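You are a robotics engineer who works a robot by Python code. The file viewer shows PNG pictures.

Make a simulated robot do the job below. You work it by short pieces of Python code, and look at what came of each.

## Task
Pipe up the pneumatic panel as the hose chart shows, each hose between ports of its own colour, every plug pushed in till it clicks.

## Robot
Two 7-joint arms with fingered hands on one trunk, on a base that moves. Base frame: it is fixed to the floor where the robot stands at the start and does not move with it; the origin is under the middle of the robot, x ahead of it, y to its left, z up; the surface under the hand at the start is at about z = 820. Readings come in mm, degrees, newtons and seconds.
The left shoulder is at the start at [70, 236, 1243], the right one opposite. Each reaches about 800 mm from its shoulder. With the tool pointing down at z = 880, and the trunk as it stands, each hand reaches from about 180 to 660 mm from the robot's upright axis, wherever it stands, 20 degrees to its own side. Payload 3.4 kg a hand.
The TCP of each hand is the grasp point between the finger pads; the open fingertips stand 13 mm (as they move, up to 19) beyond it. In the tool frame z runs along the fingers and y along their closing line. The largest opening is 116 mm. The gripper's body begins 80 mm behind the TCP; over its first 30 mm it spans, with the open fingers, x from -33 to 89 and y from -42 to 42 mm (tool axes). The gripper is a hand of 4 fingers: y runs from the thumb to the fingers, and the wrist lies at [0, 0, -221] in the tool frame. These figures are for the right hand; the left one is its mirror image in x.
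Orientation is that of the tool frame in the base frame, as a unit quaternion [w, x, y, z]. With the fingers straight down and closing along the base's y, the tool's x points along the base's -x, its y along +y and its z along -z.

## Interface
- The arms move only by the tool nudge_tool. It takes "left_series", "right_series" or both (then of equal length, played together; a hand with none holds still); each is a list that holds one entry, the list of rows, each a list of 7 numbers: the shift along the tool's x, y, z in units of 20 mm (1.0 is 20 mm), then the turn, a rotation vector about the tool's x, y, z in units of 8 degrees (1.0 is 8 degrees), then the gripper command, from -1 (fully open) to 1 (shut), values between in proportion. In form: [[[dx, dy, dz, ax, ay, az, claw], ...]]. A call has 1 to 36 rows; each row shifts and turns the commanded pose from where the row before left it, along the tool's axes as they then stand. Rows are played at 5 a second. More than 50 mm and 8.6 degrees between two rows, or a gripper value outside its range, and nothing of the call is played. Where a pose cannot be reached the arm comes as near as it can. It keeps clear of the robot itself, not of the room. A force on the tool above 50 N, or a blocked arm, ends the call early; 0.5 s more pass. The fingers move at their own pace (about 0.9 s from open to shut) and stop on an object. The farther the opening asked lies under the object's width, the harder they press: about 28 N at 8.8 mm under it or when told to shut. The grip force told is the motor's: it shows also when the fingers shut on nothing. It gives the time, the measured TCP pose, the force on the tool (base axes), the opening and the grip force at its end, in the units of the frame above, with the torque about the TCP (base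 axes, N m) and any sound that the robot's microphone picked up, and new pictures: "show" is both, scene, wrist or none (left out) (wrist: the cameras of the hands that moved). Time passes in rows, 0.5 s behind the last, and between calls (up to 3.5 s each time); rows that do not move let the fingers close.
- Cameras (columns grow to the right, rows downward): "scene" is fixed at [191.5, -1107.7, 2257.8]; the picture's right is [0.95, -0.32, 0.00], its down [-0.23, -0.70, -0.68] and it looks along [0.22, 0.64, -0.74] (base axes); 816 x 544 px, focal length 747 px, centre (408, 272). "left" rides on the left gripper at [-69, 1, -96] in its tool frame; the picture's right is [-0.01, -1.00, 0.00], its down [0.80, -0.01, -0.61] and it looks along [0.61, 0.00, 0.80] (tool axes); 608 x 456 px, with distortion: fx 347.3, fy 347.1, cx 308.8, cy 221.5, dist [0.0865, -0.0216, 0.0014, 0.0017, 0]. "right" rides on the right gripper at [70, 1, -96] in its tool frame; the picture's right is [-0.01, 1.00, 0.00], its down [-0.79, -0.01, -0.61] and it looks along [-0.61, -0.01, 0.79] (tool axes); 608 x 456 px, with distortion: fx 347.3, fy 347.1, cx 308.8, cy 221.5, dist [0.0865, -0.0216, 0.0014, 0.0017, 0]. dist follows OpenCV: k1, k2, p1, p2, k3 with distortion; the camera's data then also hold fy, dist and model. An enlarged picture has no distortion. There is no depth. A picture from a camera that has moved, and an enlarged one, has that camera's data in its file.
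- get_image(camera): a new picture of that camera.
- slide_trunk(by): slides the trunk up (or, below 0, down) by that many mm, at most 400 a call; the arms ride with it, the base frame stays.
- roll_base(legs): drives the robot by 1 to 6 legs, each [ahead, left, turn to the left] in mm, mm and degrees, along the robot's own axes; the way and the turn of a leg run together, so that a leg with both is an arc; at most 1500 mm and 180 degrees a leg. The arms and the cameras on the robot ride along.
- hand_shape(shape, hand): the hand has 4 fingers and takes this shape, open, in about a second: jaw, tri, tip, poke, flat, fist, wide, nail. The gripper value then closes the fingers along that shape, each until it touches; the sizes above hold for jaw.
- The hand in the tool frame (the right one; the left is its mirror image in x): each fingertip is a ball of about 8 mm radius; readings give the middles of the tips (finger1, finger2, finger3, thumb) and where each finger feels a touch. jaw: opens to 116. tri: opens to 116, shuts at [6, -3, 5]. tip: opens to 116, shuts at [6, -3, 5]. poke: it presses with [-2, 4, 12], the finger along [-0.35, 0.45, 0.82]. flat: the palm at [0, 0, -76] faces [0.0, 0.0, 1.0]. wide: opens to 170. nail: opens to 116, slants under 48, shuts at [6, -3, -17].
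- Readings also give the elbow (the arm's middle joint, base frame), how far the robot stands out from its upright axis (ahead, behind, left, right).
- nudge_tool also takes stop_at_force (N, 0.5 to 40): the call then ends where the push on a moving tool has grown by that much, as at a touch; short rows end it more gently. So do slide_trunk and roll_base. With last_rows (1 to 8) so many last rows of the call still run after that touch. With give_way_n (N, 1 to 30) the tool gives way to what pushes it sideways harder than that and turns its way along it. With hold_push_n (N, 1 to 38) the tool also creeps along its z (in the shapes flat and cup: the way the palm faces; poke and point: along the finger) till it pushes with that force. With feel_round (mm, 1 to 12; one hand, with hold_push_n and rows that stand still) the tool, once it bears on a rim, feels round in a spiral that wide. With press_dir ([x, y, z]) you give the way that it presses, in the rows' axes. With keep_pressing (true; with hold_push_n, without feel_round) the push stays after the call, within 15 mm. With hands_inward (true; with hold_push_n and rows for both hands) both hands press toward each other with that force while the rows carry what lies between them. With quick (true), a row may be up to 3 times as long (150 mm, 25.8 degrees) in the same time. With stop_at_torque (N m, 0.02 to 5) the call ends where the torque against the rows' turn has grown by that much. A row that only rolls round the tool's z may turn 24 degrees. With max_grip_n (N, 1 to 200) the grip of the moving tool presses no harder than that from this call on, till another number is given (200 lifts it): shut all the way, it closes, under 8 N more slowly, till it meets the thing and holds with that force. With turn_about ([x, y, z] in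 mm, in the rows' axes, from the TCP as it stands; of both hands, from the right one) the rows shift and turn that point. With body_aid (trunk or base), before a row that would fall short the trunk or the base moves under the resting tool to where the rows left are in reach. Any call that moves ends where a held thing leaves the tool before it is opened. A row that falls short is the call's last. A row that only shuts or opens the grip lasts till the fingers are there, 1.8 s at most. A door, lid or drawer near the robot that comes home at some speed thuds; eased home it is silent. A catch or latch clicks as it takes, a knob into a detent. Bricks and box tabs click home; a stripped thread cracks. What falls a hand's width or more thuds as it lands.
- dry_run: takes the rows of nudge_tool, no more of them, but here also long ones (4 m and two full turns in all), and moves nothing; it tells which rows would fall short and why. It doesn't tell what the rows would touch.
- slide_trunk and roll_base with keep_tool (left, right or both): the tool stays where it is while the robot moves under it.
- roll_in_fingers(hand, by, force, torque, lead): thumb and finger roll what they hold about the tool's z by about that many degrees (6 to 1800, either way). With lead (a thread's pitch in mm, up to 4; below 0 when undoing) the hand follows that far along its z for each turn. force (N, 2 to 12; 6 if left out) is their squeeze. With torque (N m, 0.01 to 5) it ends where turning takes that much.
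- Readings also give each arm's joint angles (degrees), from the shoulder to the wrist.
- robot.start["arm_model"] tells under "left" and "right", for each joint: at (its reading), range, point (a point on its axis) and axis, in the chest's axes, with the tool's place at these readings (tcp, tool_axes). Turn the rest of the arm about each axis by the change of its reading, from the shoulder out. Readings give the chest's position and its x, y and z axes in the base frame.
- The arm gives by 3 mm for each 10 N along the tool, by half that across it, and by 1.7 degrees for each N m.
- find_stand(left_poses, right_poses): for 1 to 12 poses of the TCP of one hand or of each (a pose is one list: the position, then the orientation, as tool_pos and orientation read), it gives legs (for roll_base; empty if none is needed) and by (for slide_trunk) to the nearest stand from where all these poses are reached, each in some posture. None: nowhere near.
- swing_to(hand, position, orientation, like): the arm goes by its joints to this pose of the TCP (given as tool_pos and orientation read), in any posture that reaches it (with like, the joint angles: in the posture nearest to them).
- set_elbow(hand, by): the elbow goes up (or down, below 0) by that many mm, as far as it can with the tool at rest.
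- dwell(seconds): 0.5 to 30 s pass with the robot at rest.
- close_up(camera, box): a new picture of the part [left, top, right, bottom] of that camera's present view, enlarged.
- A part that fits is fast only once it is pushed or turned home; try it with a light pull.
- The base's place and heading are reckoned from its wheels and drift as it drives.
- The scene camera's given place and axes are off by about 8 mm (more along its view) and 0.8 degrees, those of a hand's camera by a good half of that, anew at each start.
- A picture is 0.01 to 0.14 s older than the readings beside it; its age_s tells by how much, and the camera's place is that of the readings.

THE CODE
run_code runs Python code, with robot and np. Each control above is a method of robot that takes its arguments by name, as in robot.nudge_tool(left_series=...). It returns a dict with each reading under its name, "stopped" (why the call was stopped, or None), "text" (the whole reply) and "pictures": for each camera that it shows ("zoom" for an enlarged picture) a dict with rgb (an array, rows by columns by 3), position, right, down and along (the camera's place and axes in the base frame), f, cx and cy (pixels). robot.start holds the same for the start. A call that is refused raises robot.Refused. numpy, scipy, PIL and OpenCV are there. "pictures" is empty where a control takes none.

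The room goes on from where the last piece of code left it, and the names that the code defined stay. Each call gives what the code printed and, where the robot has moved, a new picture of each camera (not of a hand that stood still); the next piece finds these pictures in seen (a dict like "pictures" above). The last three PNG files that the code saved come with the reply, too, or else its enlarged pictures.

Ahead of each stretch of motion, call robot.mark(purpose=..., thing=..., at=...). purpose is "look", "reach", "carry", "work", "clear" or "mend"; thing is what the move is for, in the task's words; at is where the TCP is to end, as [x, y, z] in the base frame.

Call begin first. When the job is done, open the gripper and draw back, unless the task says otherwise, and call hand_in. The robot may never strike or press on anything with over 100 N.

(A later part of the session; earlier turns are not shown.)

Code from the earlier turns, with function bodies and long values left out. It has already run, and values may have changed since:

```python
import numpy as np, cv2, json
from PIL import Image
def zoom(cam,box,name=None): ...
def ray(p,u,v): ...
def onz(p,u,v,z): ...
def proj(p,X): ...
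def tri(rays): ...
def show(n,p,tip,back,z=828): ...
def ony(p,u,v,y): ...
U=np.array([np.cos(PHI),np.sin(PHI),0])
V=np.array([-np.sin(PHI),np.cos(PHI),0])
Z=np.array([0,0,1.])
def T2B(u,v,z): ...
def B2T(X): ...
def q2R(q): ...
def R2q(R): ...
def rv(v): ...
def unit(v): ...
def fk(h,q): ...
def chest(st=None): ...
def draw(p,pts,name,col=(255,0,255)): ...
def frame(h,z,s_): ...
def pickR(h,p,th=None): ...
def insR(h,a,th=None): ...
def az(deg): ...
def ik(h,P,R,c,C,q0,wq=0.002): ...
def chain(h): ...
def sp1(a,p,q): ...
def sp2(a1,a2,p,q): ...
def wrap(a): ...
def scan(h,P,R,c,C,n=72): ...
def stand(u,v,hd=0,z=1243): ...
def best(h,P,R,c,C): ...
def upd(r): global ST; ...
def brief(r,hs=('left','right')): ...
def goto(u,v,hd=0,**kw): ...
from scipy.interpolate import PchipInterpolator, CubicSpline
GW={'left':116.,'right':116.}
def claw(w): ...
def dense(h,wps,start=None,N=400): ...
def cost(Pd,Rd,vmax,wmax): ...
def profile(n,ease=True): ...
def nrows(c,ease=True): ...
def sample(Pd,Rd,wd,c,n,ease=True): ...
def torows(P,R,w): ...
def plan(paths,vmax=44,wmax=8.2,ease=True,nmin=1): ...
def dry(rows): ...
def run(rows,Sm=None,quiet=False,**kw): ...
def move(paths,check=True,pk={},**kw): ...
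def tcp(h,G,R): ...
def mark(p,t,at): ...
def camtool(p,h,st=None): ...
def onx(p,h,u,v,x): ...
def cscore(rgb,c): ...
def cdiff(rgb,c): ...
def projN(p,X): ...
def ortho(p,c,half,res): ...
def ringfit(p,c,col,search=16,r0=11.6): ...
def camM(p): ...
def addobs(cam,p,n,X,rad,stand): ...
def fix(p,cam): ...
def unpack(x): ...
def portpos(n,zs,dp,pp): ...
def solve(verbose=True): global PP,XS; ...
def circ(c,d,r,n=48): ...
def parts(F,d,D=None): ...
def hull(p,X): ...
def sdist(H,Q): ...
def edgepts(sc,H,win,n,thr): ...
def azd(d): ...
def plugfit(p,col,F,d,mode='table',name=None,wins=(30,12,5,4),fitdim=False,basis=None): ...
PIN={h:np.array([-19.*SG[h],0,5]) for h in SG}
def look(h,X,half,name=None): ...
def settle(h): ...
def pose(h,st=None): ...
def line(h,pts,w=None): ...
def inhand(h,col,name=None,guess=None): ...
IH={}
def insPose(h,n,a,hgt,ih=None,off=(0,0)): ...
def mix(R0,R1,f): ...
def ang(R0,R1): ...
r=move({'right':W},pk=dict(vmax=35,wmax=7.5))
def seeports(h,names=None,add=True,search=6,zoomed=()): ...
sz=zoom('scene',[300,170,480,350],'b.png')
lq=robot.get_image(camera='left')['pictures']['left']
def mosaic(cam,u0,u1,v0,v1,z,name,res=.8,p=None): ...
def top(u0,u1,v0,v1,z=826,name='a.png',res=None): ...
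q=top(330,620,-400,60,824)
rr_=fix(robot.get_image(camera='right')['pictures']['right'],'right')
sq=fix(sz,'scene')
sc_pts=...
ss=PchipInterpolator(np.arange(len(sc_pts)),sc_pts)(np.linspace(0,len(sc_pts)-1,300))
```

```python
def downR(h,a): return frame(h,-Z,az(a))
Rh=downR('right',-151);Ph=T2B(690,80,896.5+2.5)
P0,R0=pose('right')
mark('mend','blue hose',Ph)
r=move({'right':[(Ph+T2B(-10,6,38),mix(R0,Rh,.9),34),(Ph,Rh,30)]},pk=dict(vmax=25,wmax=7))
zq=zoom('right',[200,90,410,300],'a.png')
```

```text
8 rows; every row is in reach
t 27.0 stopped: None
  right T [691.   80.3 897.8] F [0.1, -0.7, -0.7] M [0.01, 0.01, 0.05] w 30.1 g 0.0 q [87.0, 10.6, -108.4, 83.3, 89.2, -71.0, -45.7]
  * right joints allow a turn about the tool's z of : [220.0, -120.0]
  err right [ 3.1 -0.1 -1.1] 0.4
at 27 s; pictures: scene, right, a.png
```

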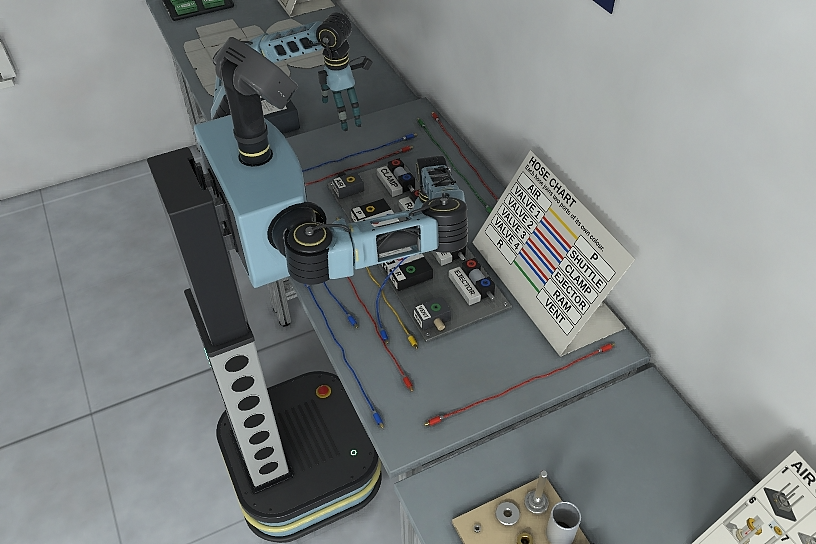

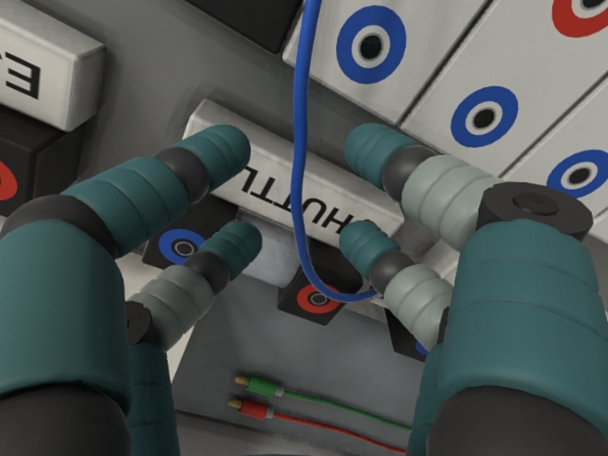

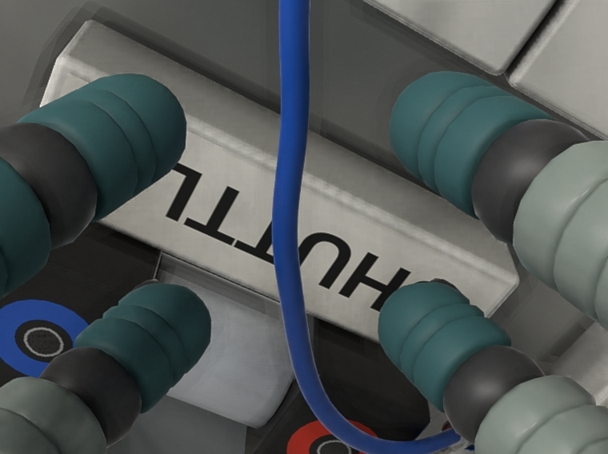

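```python
P0,R0=pose('right')
rows,Sm=line('right',[(P0,R0,0)])
r=run(rows,Sm,max_grip_n=10);print(r['right_fingertips'])
```

```text
t 29.1 stopped: None
  right T [690.9  80.4 897.8] F [-0.3, 0.3, 0.4] M [-0.01, -0.01, -0.02] w 0.1 g 9.7 q [87.0, 10.6, -108.4, 83.3, 89.2, -71.0, -45.6]
  * left_mean force : [0.01, 0.08, 0.11]
  * right_mean force : [-0.06, -0.03, -0.03]
  * right joints allow a turn about the tool's z of : [220.0, -120.0]
  err right [-0.1 -0.1  0.1] 0.1
[[18.6, 7.2, 6.3], [-19.2, 5.4, 6.9], [-19.1, -10.3, 4.7], [18.5, -7.7, 6.1]]
at 29 s; pictures: scene, right
```

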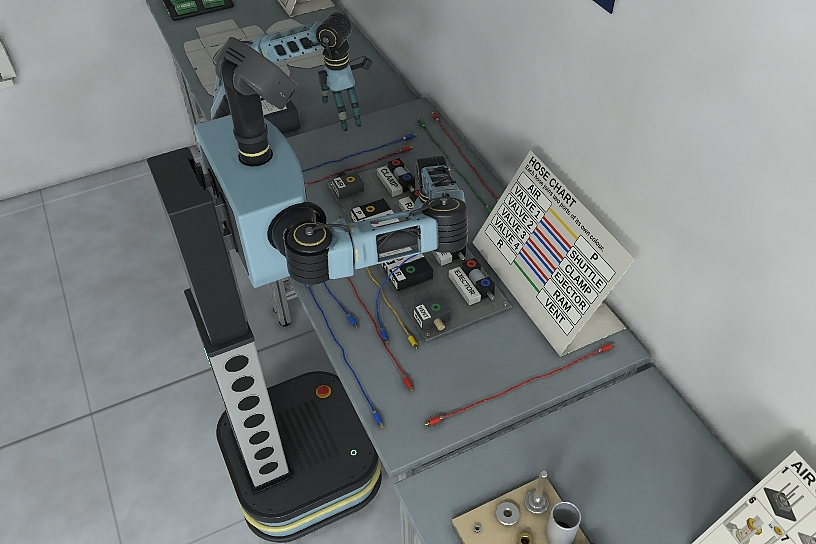

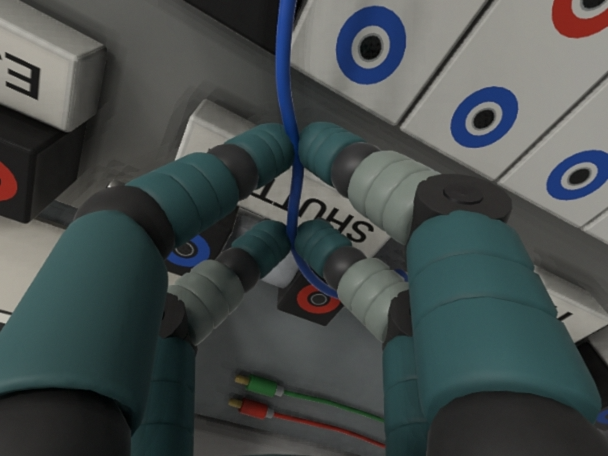

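```python
P0,R0=pose('right')
Rf=downR('right',-92)
W=[(T2B(692,84,960),R0),(T2B(645,190,965),mix(R0,Rf,.4)),(T2B(530,262,935),mix(R0,Rf,.9)),(T2B(503,268,900),Rf)]
mark('mend','blue hose',T2B(500,272,845))
r=move({'right':W},pk=dict(vmax=25,wmax=6))
```

```text
17 rows; right hand would fall short: row 16 (row 16: the arm would meet the robot's body; short by 8.0 mm and 1.0 degrees; the last pose is in reach with the trunk moved by -50.0 mm; with body_aid the robot looks for a place from which the rows are in reach)
NOT RUN
at 29 s; pictures: scene
```

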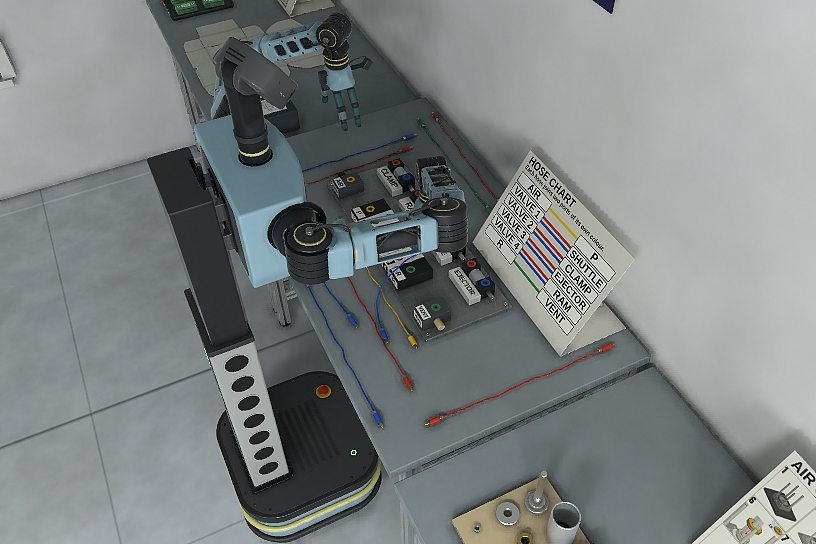

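```python
Rf=rv(az(-2)*np.radians(25))@downR('right',-92);print(B2T(Rf[:,2]))
W=[(T2B(692,84,960),R0),(T2B(645,190,965),mix(R0,Rf,.4)),(T2B(530,262,935),mix(R0,Rf,.9)),(T2B(503,268,895),Rf)]
r=move({'right':W},pk=dict(vmax=25,wmax=6))
```

```text
[ 0.   0.4 -0.9]
17 rows; every row is in reach
t 33.1 stopped: None
  right T [498.1 267.7 896. ] F [0.7, -0.1, 0.4] M [0.01, -0.01, -0.03] w 0.1 g 9.2 q [82.3, -6.7, -111.6, 101.2, 65.0, -48.9, -60.2]
  * right joints allow a turn about the tool's z of : [270.0, -120.0]
  err right [-2.6 -1.   0.2] 0.1
at 33 s; pictures: scene, right
```

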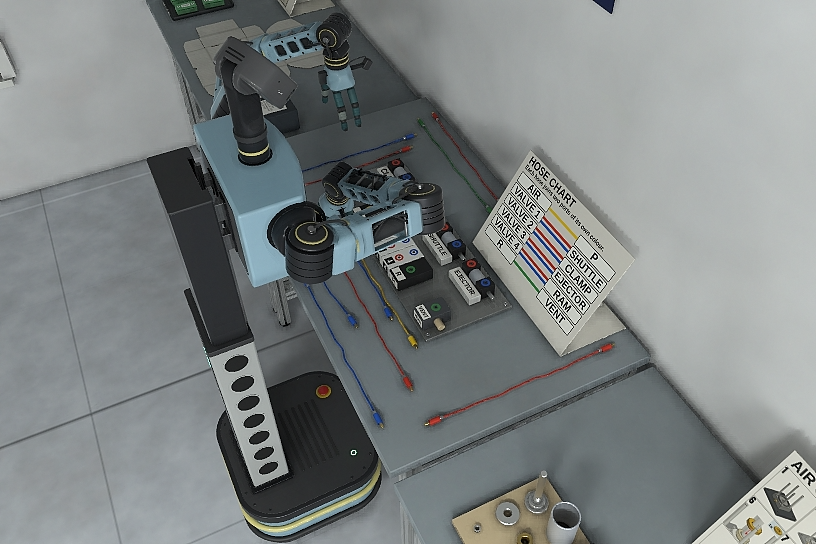

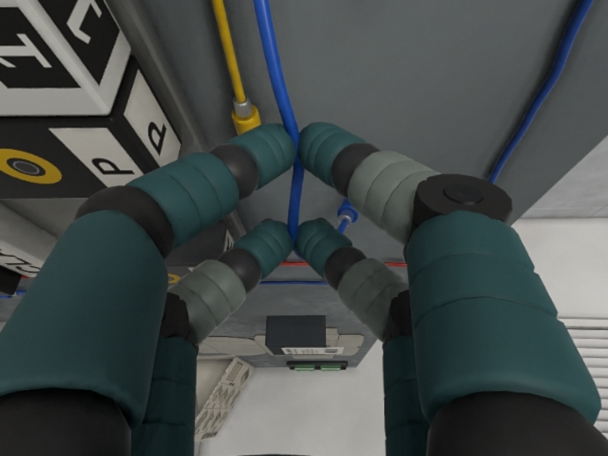

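```python
q=top(330,620,-300,100,824,'a.png')
lq=fix(robot.get_image(camera='left')['pictures']['left'],'left');Image.fromarray(lq['rgb']).save('b.png')
```

```text
at 33 s; pictures: a.png, b.png
```

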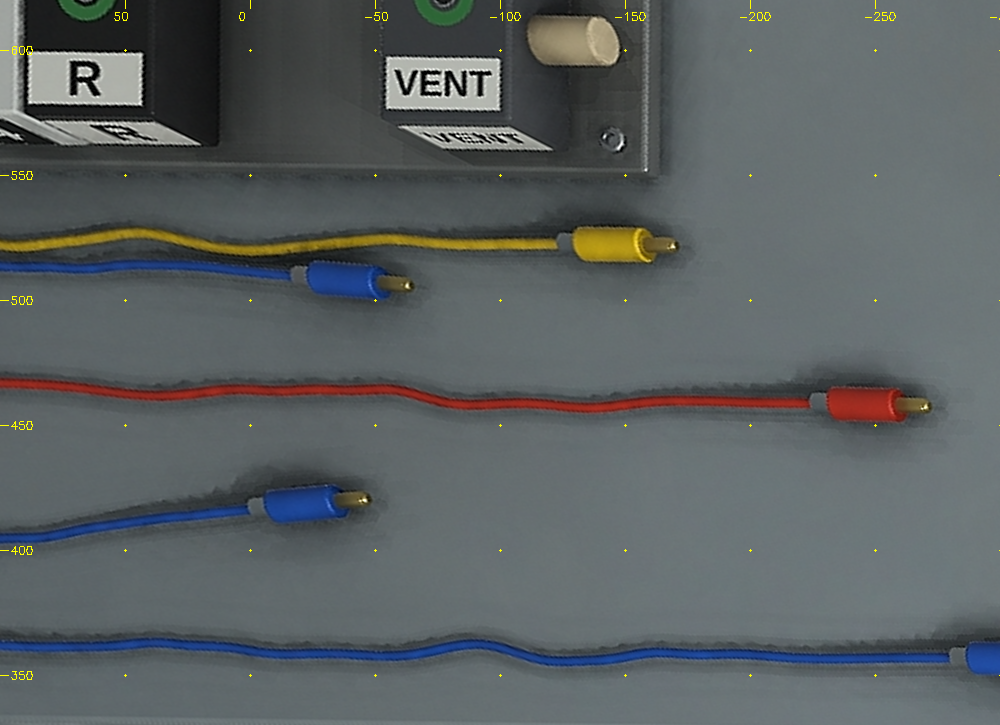

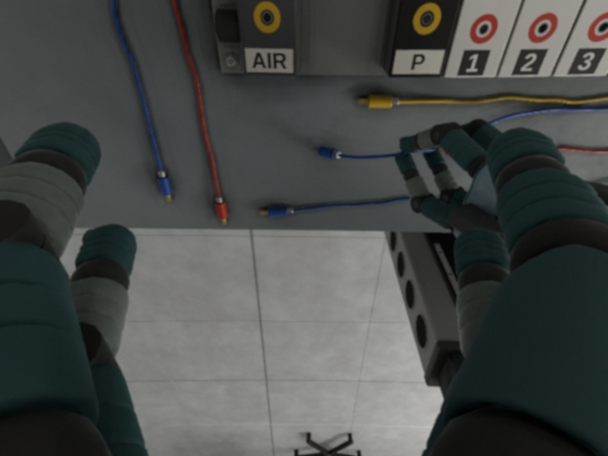

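```python
P0,R0=pose('right')
Rf2=rv(az(-2)*np.radians(18))@downR('right',-94)
r=move({'right':[(T2B(500,276,842),Rf2)]},pk=dict(vmax=18,wmax=5))
P0,R0=pose('right')
mark('clear','blue hose',P0+50*Z)
rows,Sm=line('right',[(P0,R0,26)]);r=run(rows,Sm,quiet=True)
lq=fix(zoom('left',[230,50,530,275],'b.png'),'left')
```

```text
3 rows; every row is in reach
t 34.4 stopped: None
  right T [498.3 277.3 841.7] F [-0.3, 0.6, 1.0] M [-0.03, 0.0, -0.02] w 0.1 g 5.0 q [76.0, -14.5, -115.2, 87.8, 68.4, -51.4, -64.6]
  * right_touch : [[22.1, 5.8, 12.4], None, None, None]
  * right joints allow a turn about the tool's z of : [250.0, -110.0]
  err right [ 0.3  1.7 -0.4] 0.4
  err right [-0.1  0.1 -0.5] 0.0
at 35 s; pictures: scene, right, b.png
```

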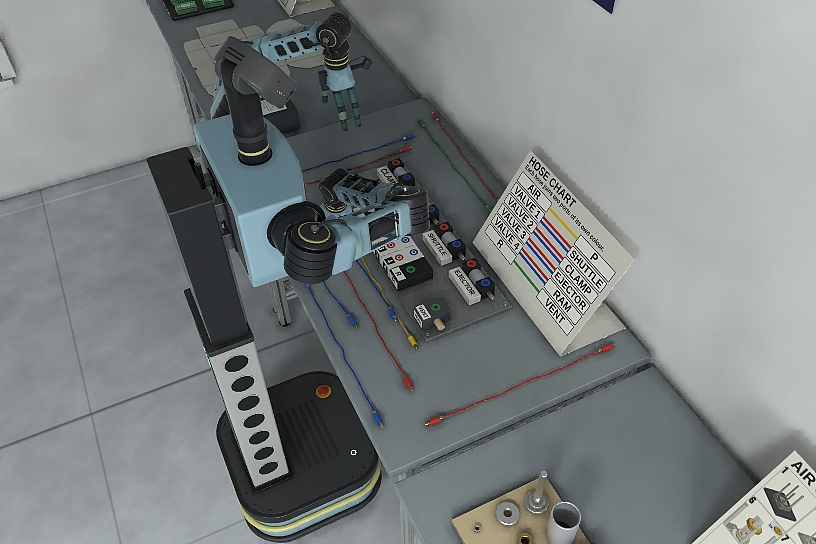

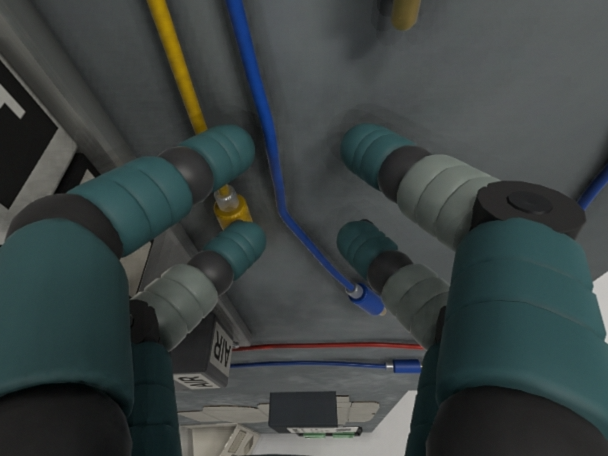

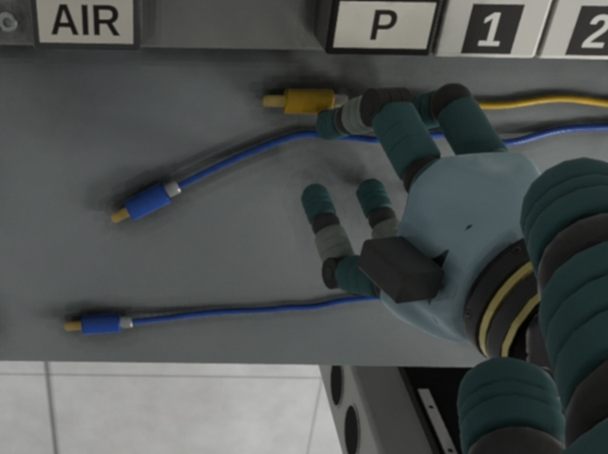

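```python
F,d,n=plugfit(lq,'b',onz(lq,130,211,826.5),az(117),'table','a.png',wins=(8,4,3));print(B2T(F),azd(d),n)
rq=fix(zoom('right',[320,260,410,330]),'right')
F2,d2,n=plugfit(rq,'b',F,d,'table','b.png',wins=(40,15,5,3));print(B2T(F2),azd(d2),n)
TH=np.radians(70);BACK=17.
Rp=pickR('right',d);G=F-BACK*d;G[2]=827
P0,R0=pose('right')
Rm=frame('right',unit(-Z+V*.9),-U)
pre=tcp('right',G-6*d+20*Z,Rp)
W=[(P0+T2B(0,4,45),mix(R0,Rm,.15),30),(T2B(490,325,915),Rm,30),(pre+T2B(3,-8,25),mix(Rm,Rp,.85),28),(pre,Rp,28)]
rows,Sm=plan({'right':W},vmax=35,wmax=8.2);dry(rows)
c,C=chest();print(best('right',pre,Rp,c,C))
```

```text
[457.1 405.2 826.5] 118.59736649313979 (98, 34)
[462.1 405.6 826.5] 119.49567438391237 (83, 8)
23 rows; every row is in reach
none D=542
at 35 s; pictures: scene, a.png, b.png
```

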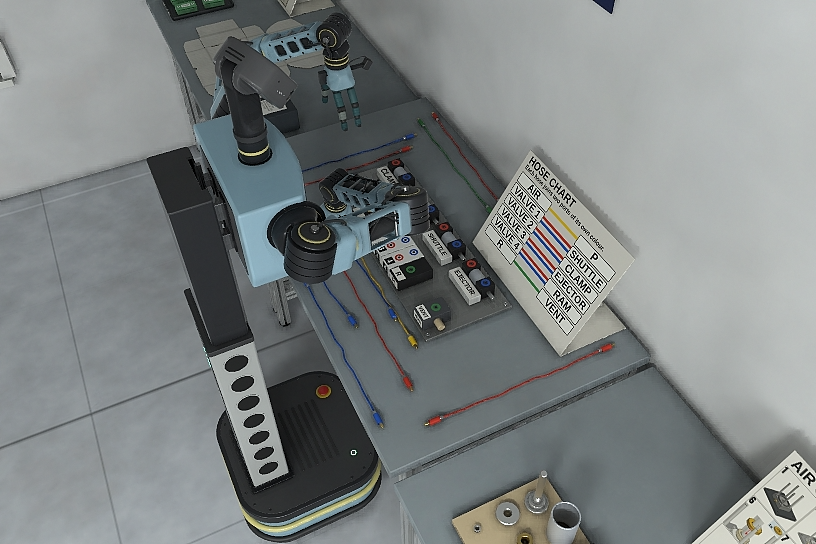

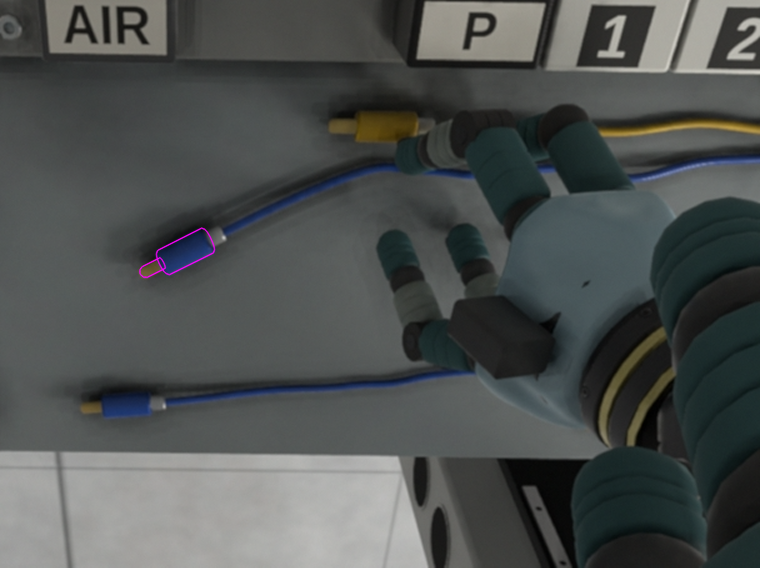

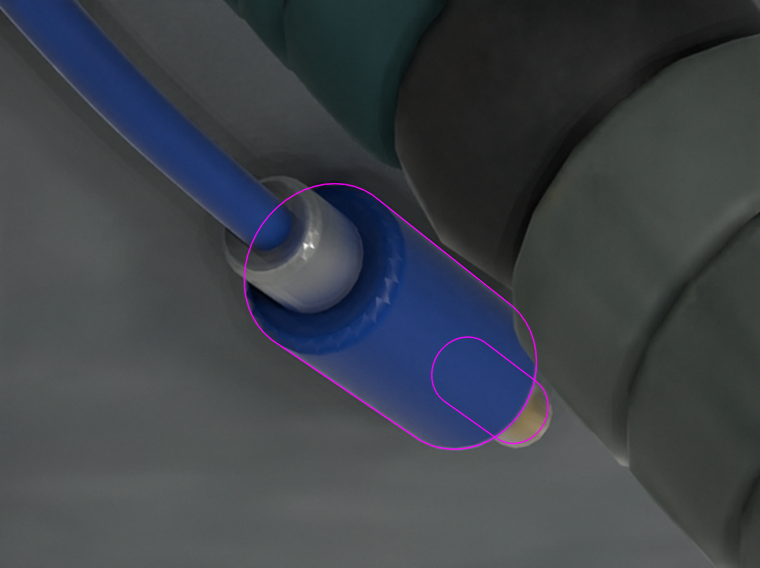

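```python
F,d=F2,d2;TH=np.radians(69)
Rp=pickR('right',d);G=F-BACK*d;G[2]=826
pre=tcp('right',G-6*d+20*Z,Rp)
W=[(P0+T2B(0,4,45),mix(R0,Rm,.15),30),(T2B(492,325,915),Rm,30),(pre+T2B(3,-8,25),mix(Rm,Rp,.85),28),(pre,Rp,28)]
rows,Sm=plan({'right':W+[(tcp('right',G,Rp),Rp,26)]},vmax=35,wmax=8.2)
if dry(rows):
    mark('reach','blue hose plug',tcp('right',G,Rp))
    r=move({'right':W},pk=dict(vmax=35))
    q=look('right',F-13*d,28)
    for mode in('free','table'):
        F_,d_,n=plugfit(q,'b',F,d,mode,'a.png');print(B2T(F_),azd(d_),n)
    print(B2T(np.array(r['right_elbow'])))
```

```text
23 rows; right hand would fall short: row 22 (row 22: the arm would meet the robot's body; short by 19.0 mm and 4.0 degrees; the last pose is in reach with the trunk moved by -50.0 mm; with body_aid the robot looks for a place from which the rows are in reach)
at 35 s; pictures: scene
```

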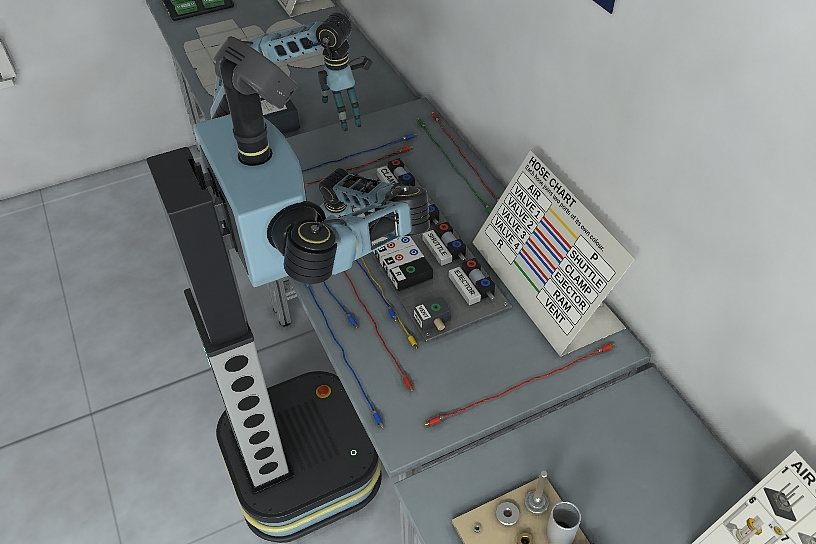

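```python
mark('reach','blue hose plug',tcp('right',G,Rp))
r=upd(robot.slide_trunk(by=-60,keep_tool='right'));brief(r)
P0,R0=pose('right')
W=[(P0+T2B(0,4,45),mix(R0,Rm,.15),30),(T2B(492,325,915),Rm,30),(pre+T2B(3,-8,25),mix(Rm,Rp,.85),28),(pre,Rp,28)]
rows,Sm=plan({'right':W+[(tcp('right',G,Rp),Rp,26)]},vmax=35,wmax=8.2)
if dry(rows):
    r=move({'right':W},pk=dict(vmax=35))
    q=look('right',F-13*d,28)
    for mode in('free','table'):
        F_,d_,n=plugfit(q,'b',F,d,mode,'a.png');print(B2T(F_),azd(d_),n)
    print(B2T(np.array(r['right_elbow'])))
```

```text
t 37.1 stopped: None
  left T [ 591.2  389.1 1068. ] F [-0.3, 0.1, 0.6] M [-0.02, -0.02, -0.01] w 116.0 g 0.0 q [53.7, 76.0, -29.2, 126.6, -81.3, 115.1, -41.9]
  right T [498.7 277.  841.6] F [-0.4, 0.0, -0.8] M [0.0, 0.04, 0.0] w 26.2 g 0.0 q [82.4, -12.3, -108.7, 94.6, 72.9, -56.8, -63.8]
23 rows; every row is in reach
22 rows; every row is in reach
t 42.2 stopped: None
  right T [469.4 387.6 865.7] F [0.1, 0.2, 0.8] M [-0.02, -0.01, 0.0] w 28.4 g 0.0 q [37.6, -11.6, -77.7, 67.3, 97.7, -48.3, 16.8]
  * right joints allow a turn about the tool's z of : [160.0, -70.0]
  err right [-3.   2.4  1.4] 0.2
[460.8 407.8 827.2] 118.46043207245546 (100, 33)
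[460.6 408.1 826.5] 118.43926754743396 (98, 29)
[467.4 -78.2 982.8]
at 42 s; pictures: scene, right, left, a.png
```

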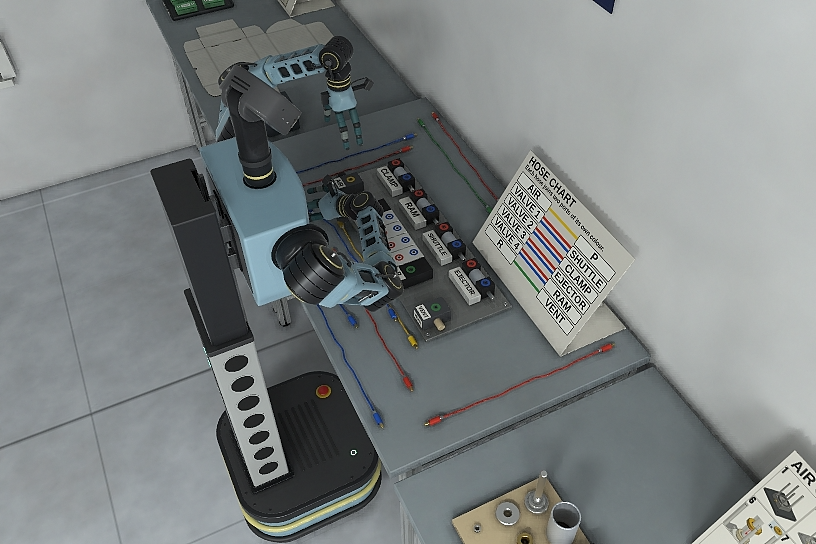

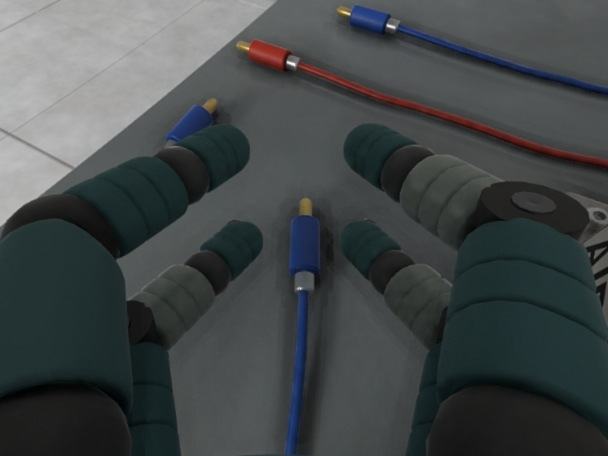

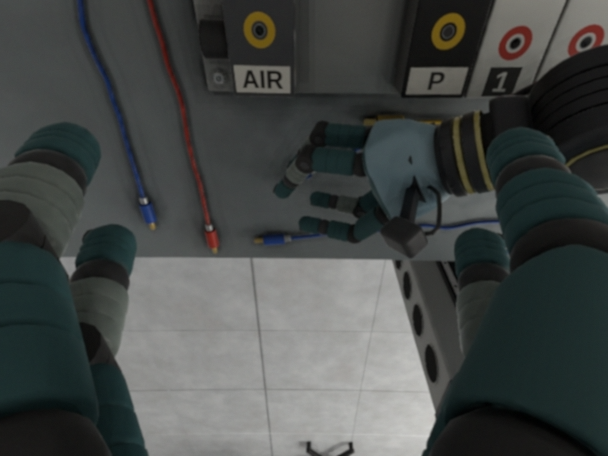

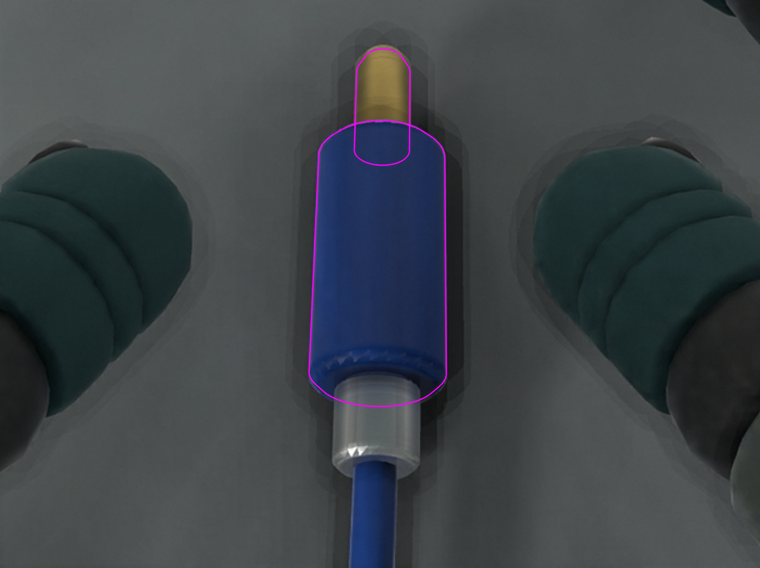

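```python
BACK=19.
F,d=F_,d_;Rp=pickR('right',d);G=F-BACK*d;G[2]=827.5
T0=tcp('right',G,Rp)
rows,Sm=line('right',[(T0+8*Z-2*d,Rp,26),(T0+2*Z,Rp,24),(T0,Rp,23)])
r=run(rows,Sm,quiet=True)
P,R=pose('right');print('pinch',B2T(P+R@PIN['right']-G),r['right_ft_force'])
pd=[float(x) for x in R.T@(-Z)]
rows={'right':[[0,0,0,0,0,0,claw(23)]]*4+[[0,0,0,0,0,0,1]]}
r=run(rows,hold_push_n=5,press_dir=pd,max_grip_n=12);print(r['right_fingertips'])
P,R=pose('right');print('pinch',B2T(P+R@PIN['right']))
IH['right']=inhand('right','b','a.png')
```

```text
err right [-0.4 -3.1  1.5] 0.3
pinch [-0.4 -3.1  1.5] [0.0, 0.2, 4.6]
t 45.7 stopped: None
  right T [469.9 390.5 847.5] F [-0.6, 0.1, 4.4] M [0.0, 0.06, 0.02] w 0.0 g 11.9 q [38.6, -12.2, -81.3, 63.9, 102.3, -44.8, 13.3]
  * left_mean force : [0.03, 0.08, -0.06]
  * right_mean force : [0.0, -0.58, 5.11]
  * right_touch : [None, [-19.4, 5.0, 4.9], [-20.1, -8.8, 7.1], None]
  * right joints allow a turn about the tool's z of : [180.0, -10.0]
[[19.0, 7.0, 4.1], [-19.2, 10.5, 4.8], [-18.7, -12.8, 5.4], [18.5, -4.1, 3.5]]
pinch [469.6 389.3 828.1]
in hand F [-13.9  -1.6  24.3] theta 66.6 yaw 0.5 pinch behind 19.7 off-axis [ 2.7  1.8 -1.2] (62, 33)
at 46 s; pictures: scene, right, a.png
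```

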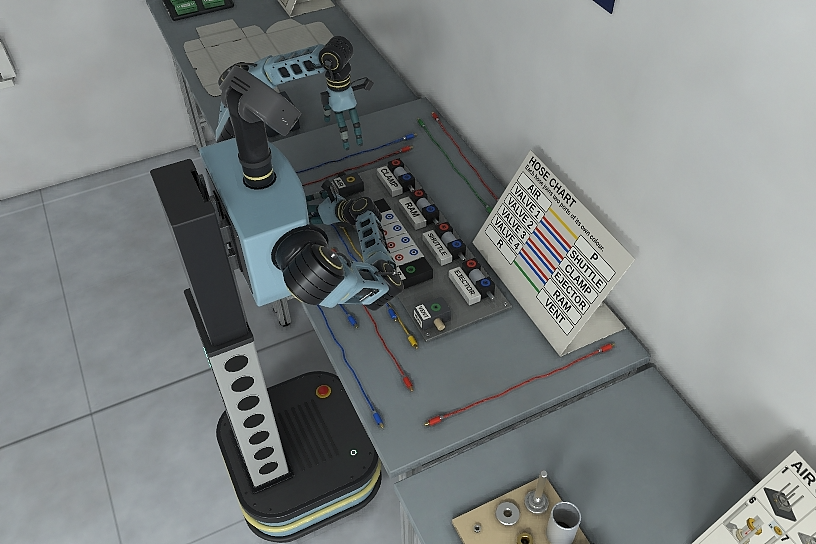

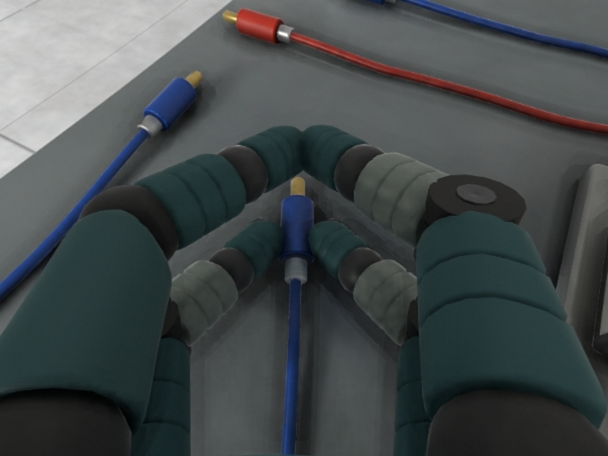

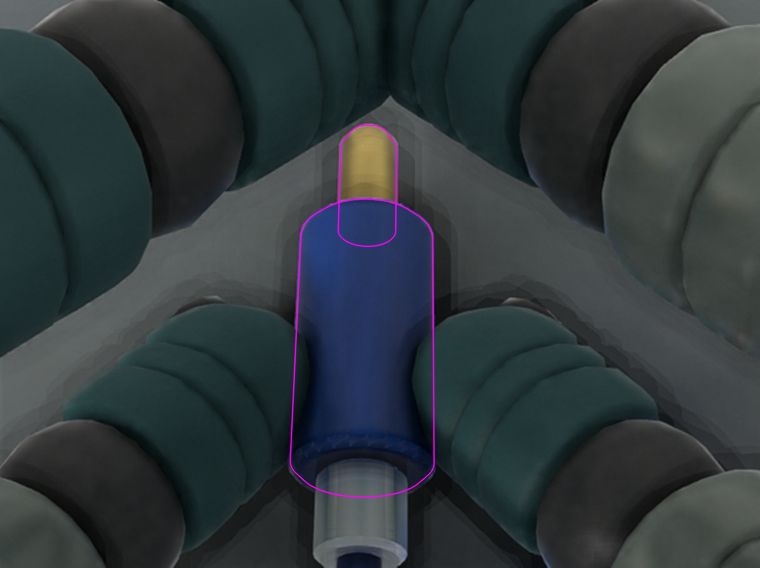

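```python
P0,R0=pose('right')
mark('carry','blue hose plug to valve 3',insPose('right','V3b',180,-12)[0])
GW['right']=0
r=move({'right':[(P0+T2B(3,-8,25),R0)]},check=False,pk=dict(vmax=15));print(r['right_fingertips'])
IH['right']=inhand('right','b','a.png',IH['right'])
r=upd(robot.dwell(seconds=2));print(r['t'],r.get('right_touch'),r['right_fingertips'],r['right_finger_force'])
IH['right']=inhand('right','b','b.png',IH['right'])
```

```text
t 46.8 stopped: None
  right T [472.3 383.2 870.9] F [0.1, 1.2, -0.2] M [0.01, 0.02, 0.02] w 0.0 g 11.8 q [41.0, -9.1, -81.3, 70.8, 100.4, -44.6, 19.4]
  * right_touch : [None, [-20.1, 5.1, 5.0], [-18.6, -8.0, 4.5], None]
  * right joints allow a turn about the tool's z of : [160.0, -190.0]
  err right [-0.1 -1.2 -1.4] 0.3
[[19.0, 7.0, 4.1], [-19.2, 10.5, 4.8], [-18.7, -12.8, 5.4], [18.5, -4.1, 3.5]]
in hand F [-14.1  -1.6  24.2] theta 66.2 yaw 0.3 pinch behind 19.6 off-axis [ 3.   1.7 -1.3] (60, 35)
48.8 [None, [-19.9, 4.8, 5.3], [-19.6, -7.8, 5.5], None] [[19.0, 7.0, 4.1], [-19.2, 10.5, 4.8], [-18.7, -12.8, 5.4], [18.5, -4.1, 3.5]] 12.1
in hand F [-14.   -1.6  24.1] theta 66.3 yaw 0.4 pinch behind 19.5 off-axis [ 2.8  1.7 -1.3] (60, 35)
at 49 s; pictures: scene, right, a.png, b.png
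```

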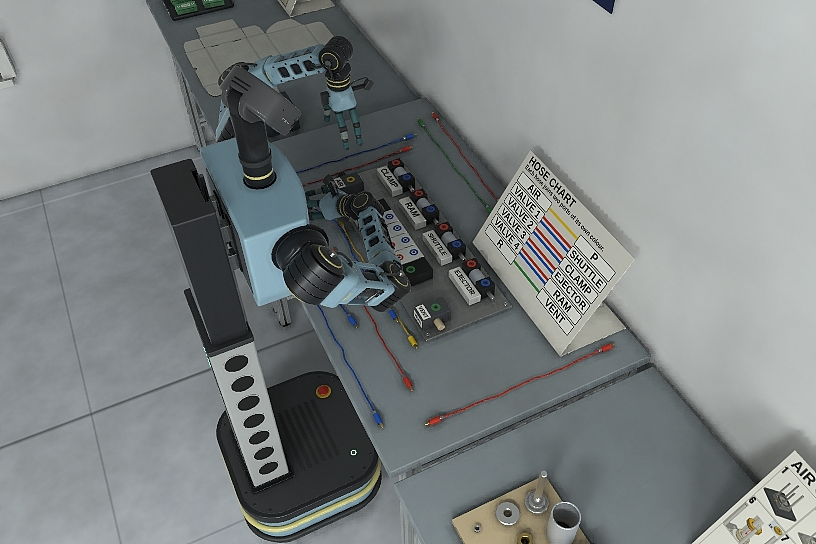

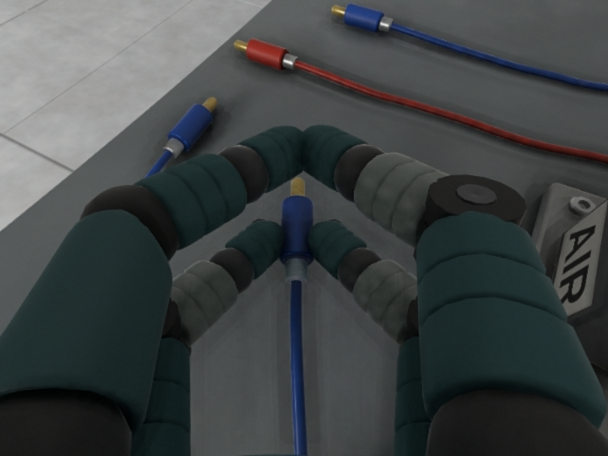

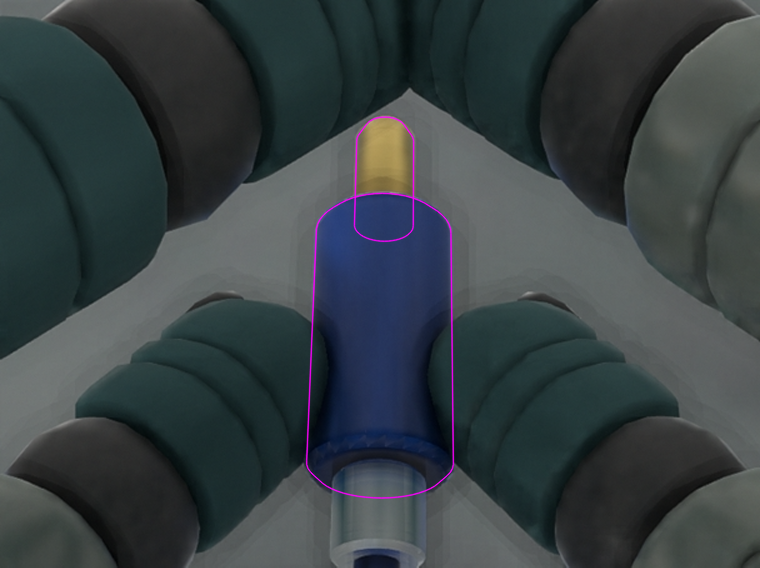

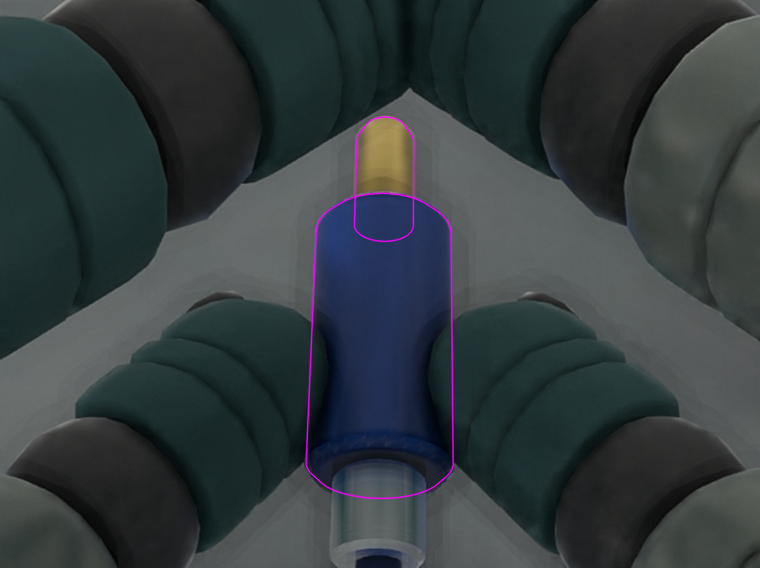

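```python
P0,R0=pose('right');c,C=chest()
for a in(120,135,150,165,180):
    P,R=insPose('right','V3b',a,40);print(a,round(ang(R0,R)),best('right',P,R,c,C))
P,R=insPose('right','V3b',150,40)
W=[(T2B(510,325,925),mix(R0,R,.25)),(T2B(565,245,950),mix(R0,R,.6)),(P,R)]
rows,Sm=plan({'right':W},vmax=35,wmax=7.5)
if dry(rows):
    r=move({'right':W[:2]},pk=dict(vmax=30,wmax=7));print(r['right_fingertips'])
    IH['right']=inhand('right','b','a.png',IH['right'])
    lq=zoom('left',[330,0,608,210],'b.png')
```

```text
120 93 none D=484
135 94 m13 n12 D=457 q=[  94.  -10. -101.   87.   80.  -98.   52.] el=[ 568.  -87. 1197.]
150 97 m17 n16 D=428 q=[  96.   -6. -102.   96.   77.  -93.   42.] el=[ 572. -107. 1205.]
165 101 m22 n22 D=399 q=[  97.   -1. -103.  104.   74.  -88.   32.] el=[ 575. -130. 1212.]
180 107 m27 n25 D=374 q=[  98.    5. -104.  111.   70.  -82.   20.] el=[ 576. -157. 1217.]
15 rows; every row is in reach
10 rows; every row is in reach
t 51.3 stopped: None
  right T [565.7 245.4 949.2] F [0.7, 0.0, 0.7] M [0.0, -0.02, 0.03] w 0.0 g 11.7 q [83.1, -4.4, -87.6, 89.6, 87.6, -78.9, 44.7]
  * right_touch : [None, [-20.6, 4.4, 4.7], [-20.6, -7.4, 5.0], None]
  * right joints allow a turn about the tool's z of : [130.0, -210.0]
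  err right [ 0.9  0.6 -0.9] 0.3
[[19.0, 7.0, 4.1], [-19.2, 10.5, 4.8], [-18.7, -12.8, 5.4], [18.5, -4.1, 3.5]]
in hand F [-14.   -1.4  24. ] theta 65.2 yaw 1.1 pinch behind 19.4 off-axis [ 3.1  1.8 -1.5] (62, 35)
at 52 s; pictures: scene, right, a.png, b.png
```

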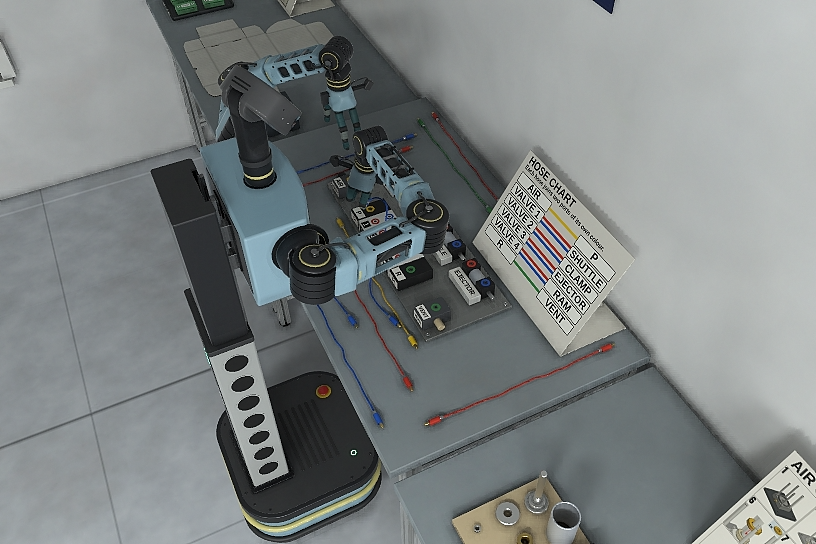

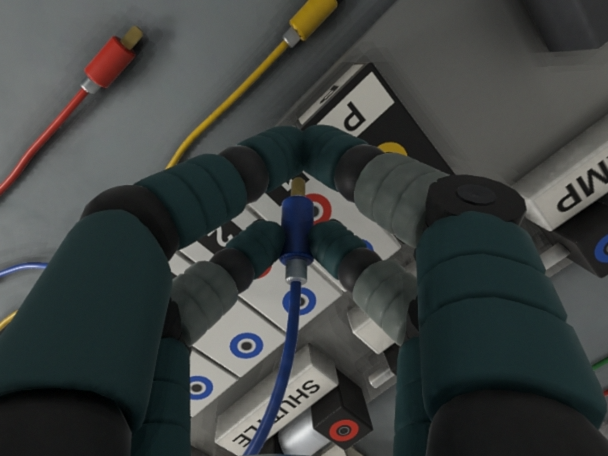

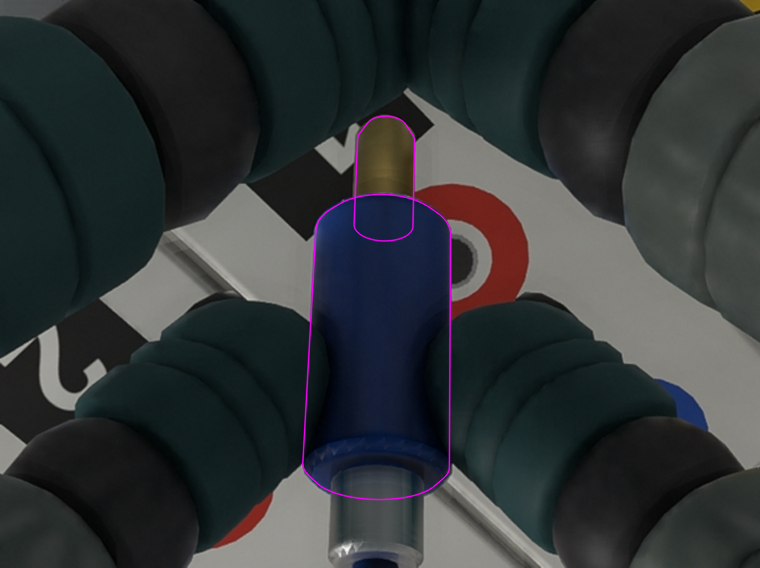

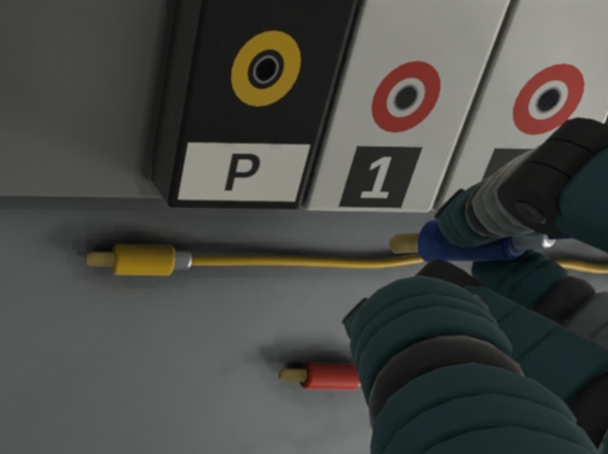

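```python
P,R=insPose('right','V3b',150,35)
r=move({'right':[(P,R)]},pk=dict(vmax=30,wmax=7));print(r['right_fingertips'])
IH['right']=inhand('right','b','a.png',IH['right'])
o=seeports('right');solve()
sz=zoom('scene',[300,170,480,350],'b.png')
```

```text
8 rows; every row is in reach
t 53.9 stopped: None
  right T [621.8 143.7 932.1] F [0.3, 0.5, -0.8] M [0.03, 0.01, 0.0] w 0.0 g 11.9 q [95.8, -6.7, -102.7, 96.2, 76.7, -93.8, 43.5]
  * right_touch : [None, [-19.8, 4.6, 5.6], [-19.4, -8.0, 5.2], None]
  * right joints allow a turn about the tool's z of : [140.0, -210.0]
  err right [ 1.  -0.   0.1] 0.1
[[19.0, 7.0, 4.1], [-19.2, 10.5, 4.8], [-18.7, -12.8, 5.4], [18.5, -4.1, 3.5]]
in hand F [-14.8  -1.3  24.9] theta 66.0 yaw 1.1 pinch behind 19.9 off-axis [ 3.8  1.6 -1.7] (60, 32)
    R [0.8 6.7 0. ] 11.04 72
    V2b [-0.6  2.2  0. ] 11.17 72
    V3r [0.6 3.1 0. ] 11.12 72
    V3b [-0.5  3.5  0. ] 11.07 57
    V4r [0.8 4.7 0. ] 11.04 72
    V4b [-0.5  5.   0. ] 10.94 37
left [ 3.52 -0.83  2.44 -0.03  0.25 -0.03] +- [2.05 1.84 1.8  0.29 0.29 0.25]
right [ 0.71  2.14  4.9   0.29  0.7  -0.08] +- [0.52 0.56 0.64 0.14 0.16 0.14]
scene [-16.34   8.77  -0.79   0.07   0.38   0.32] +- [7.38 4.05 2.83 0.12 0.22 0.25]
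z [865.97 866.96 866.09] [0.53 0.8  0.66] panel [[603.18 156.17  -0.45]
 [602.33 156.28  -0.32]] [0.51 0.43 0.16]
rms 0.9306379785915155 last [('R', [-1.9, 0.3], np.float64(-3.7)), ('V2b', [0.1, 0.3], np.float64(-2.2)), ('V3r', [-0.5, 0.1], np.float64(-3.0)), ('V3b', [-0.3, 0.3], np.float64(-3.6)), ('V4r', [-1.3, 0.2], np.float64(-4.0)), ('V4b', [-0.8, 0.4], np.float64(-6.0))]
at 54 s; pictures: scene, right, a.png, b.png
```

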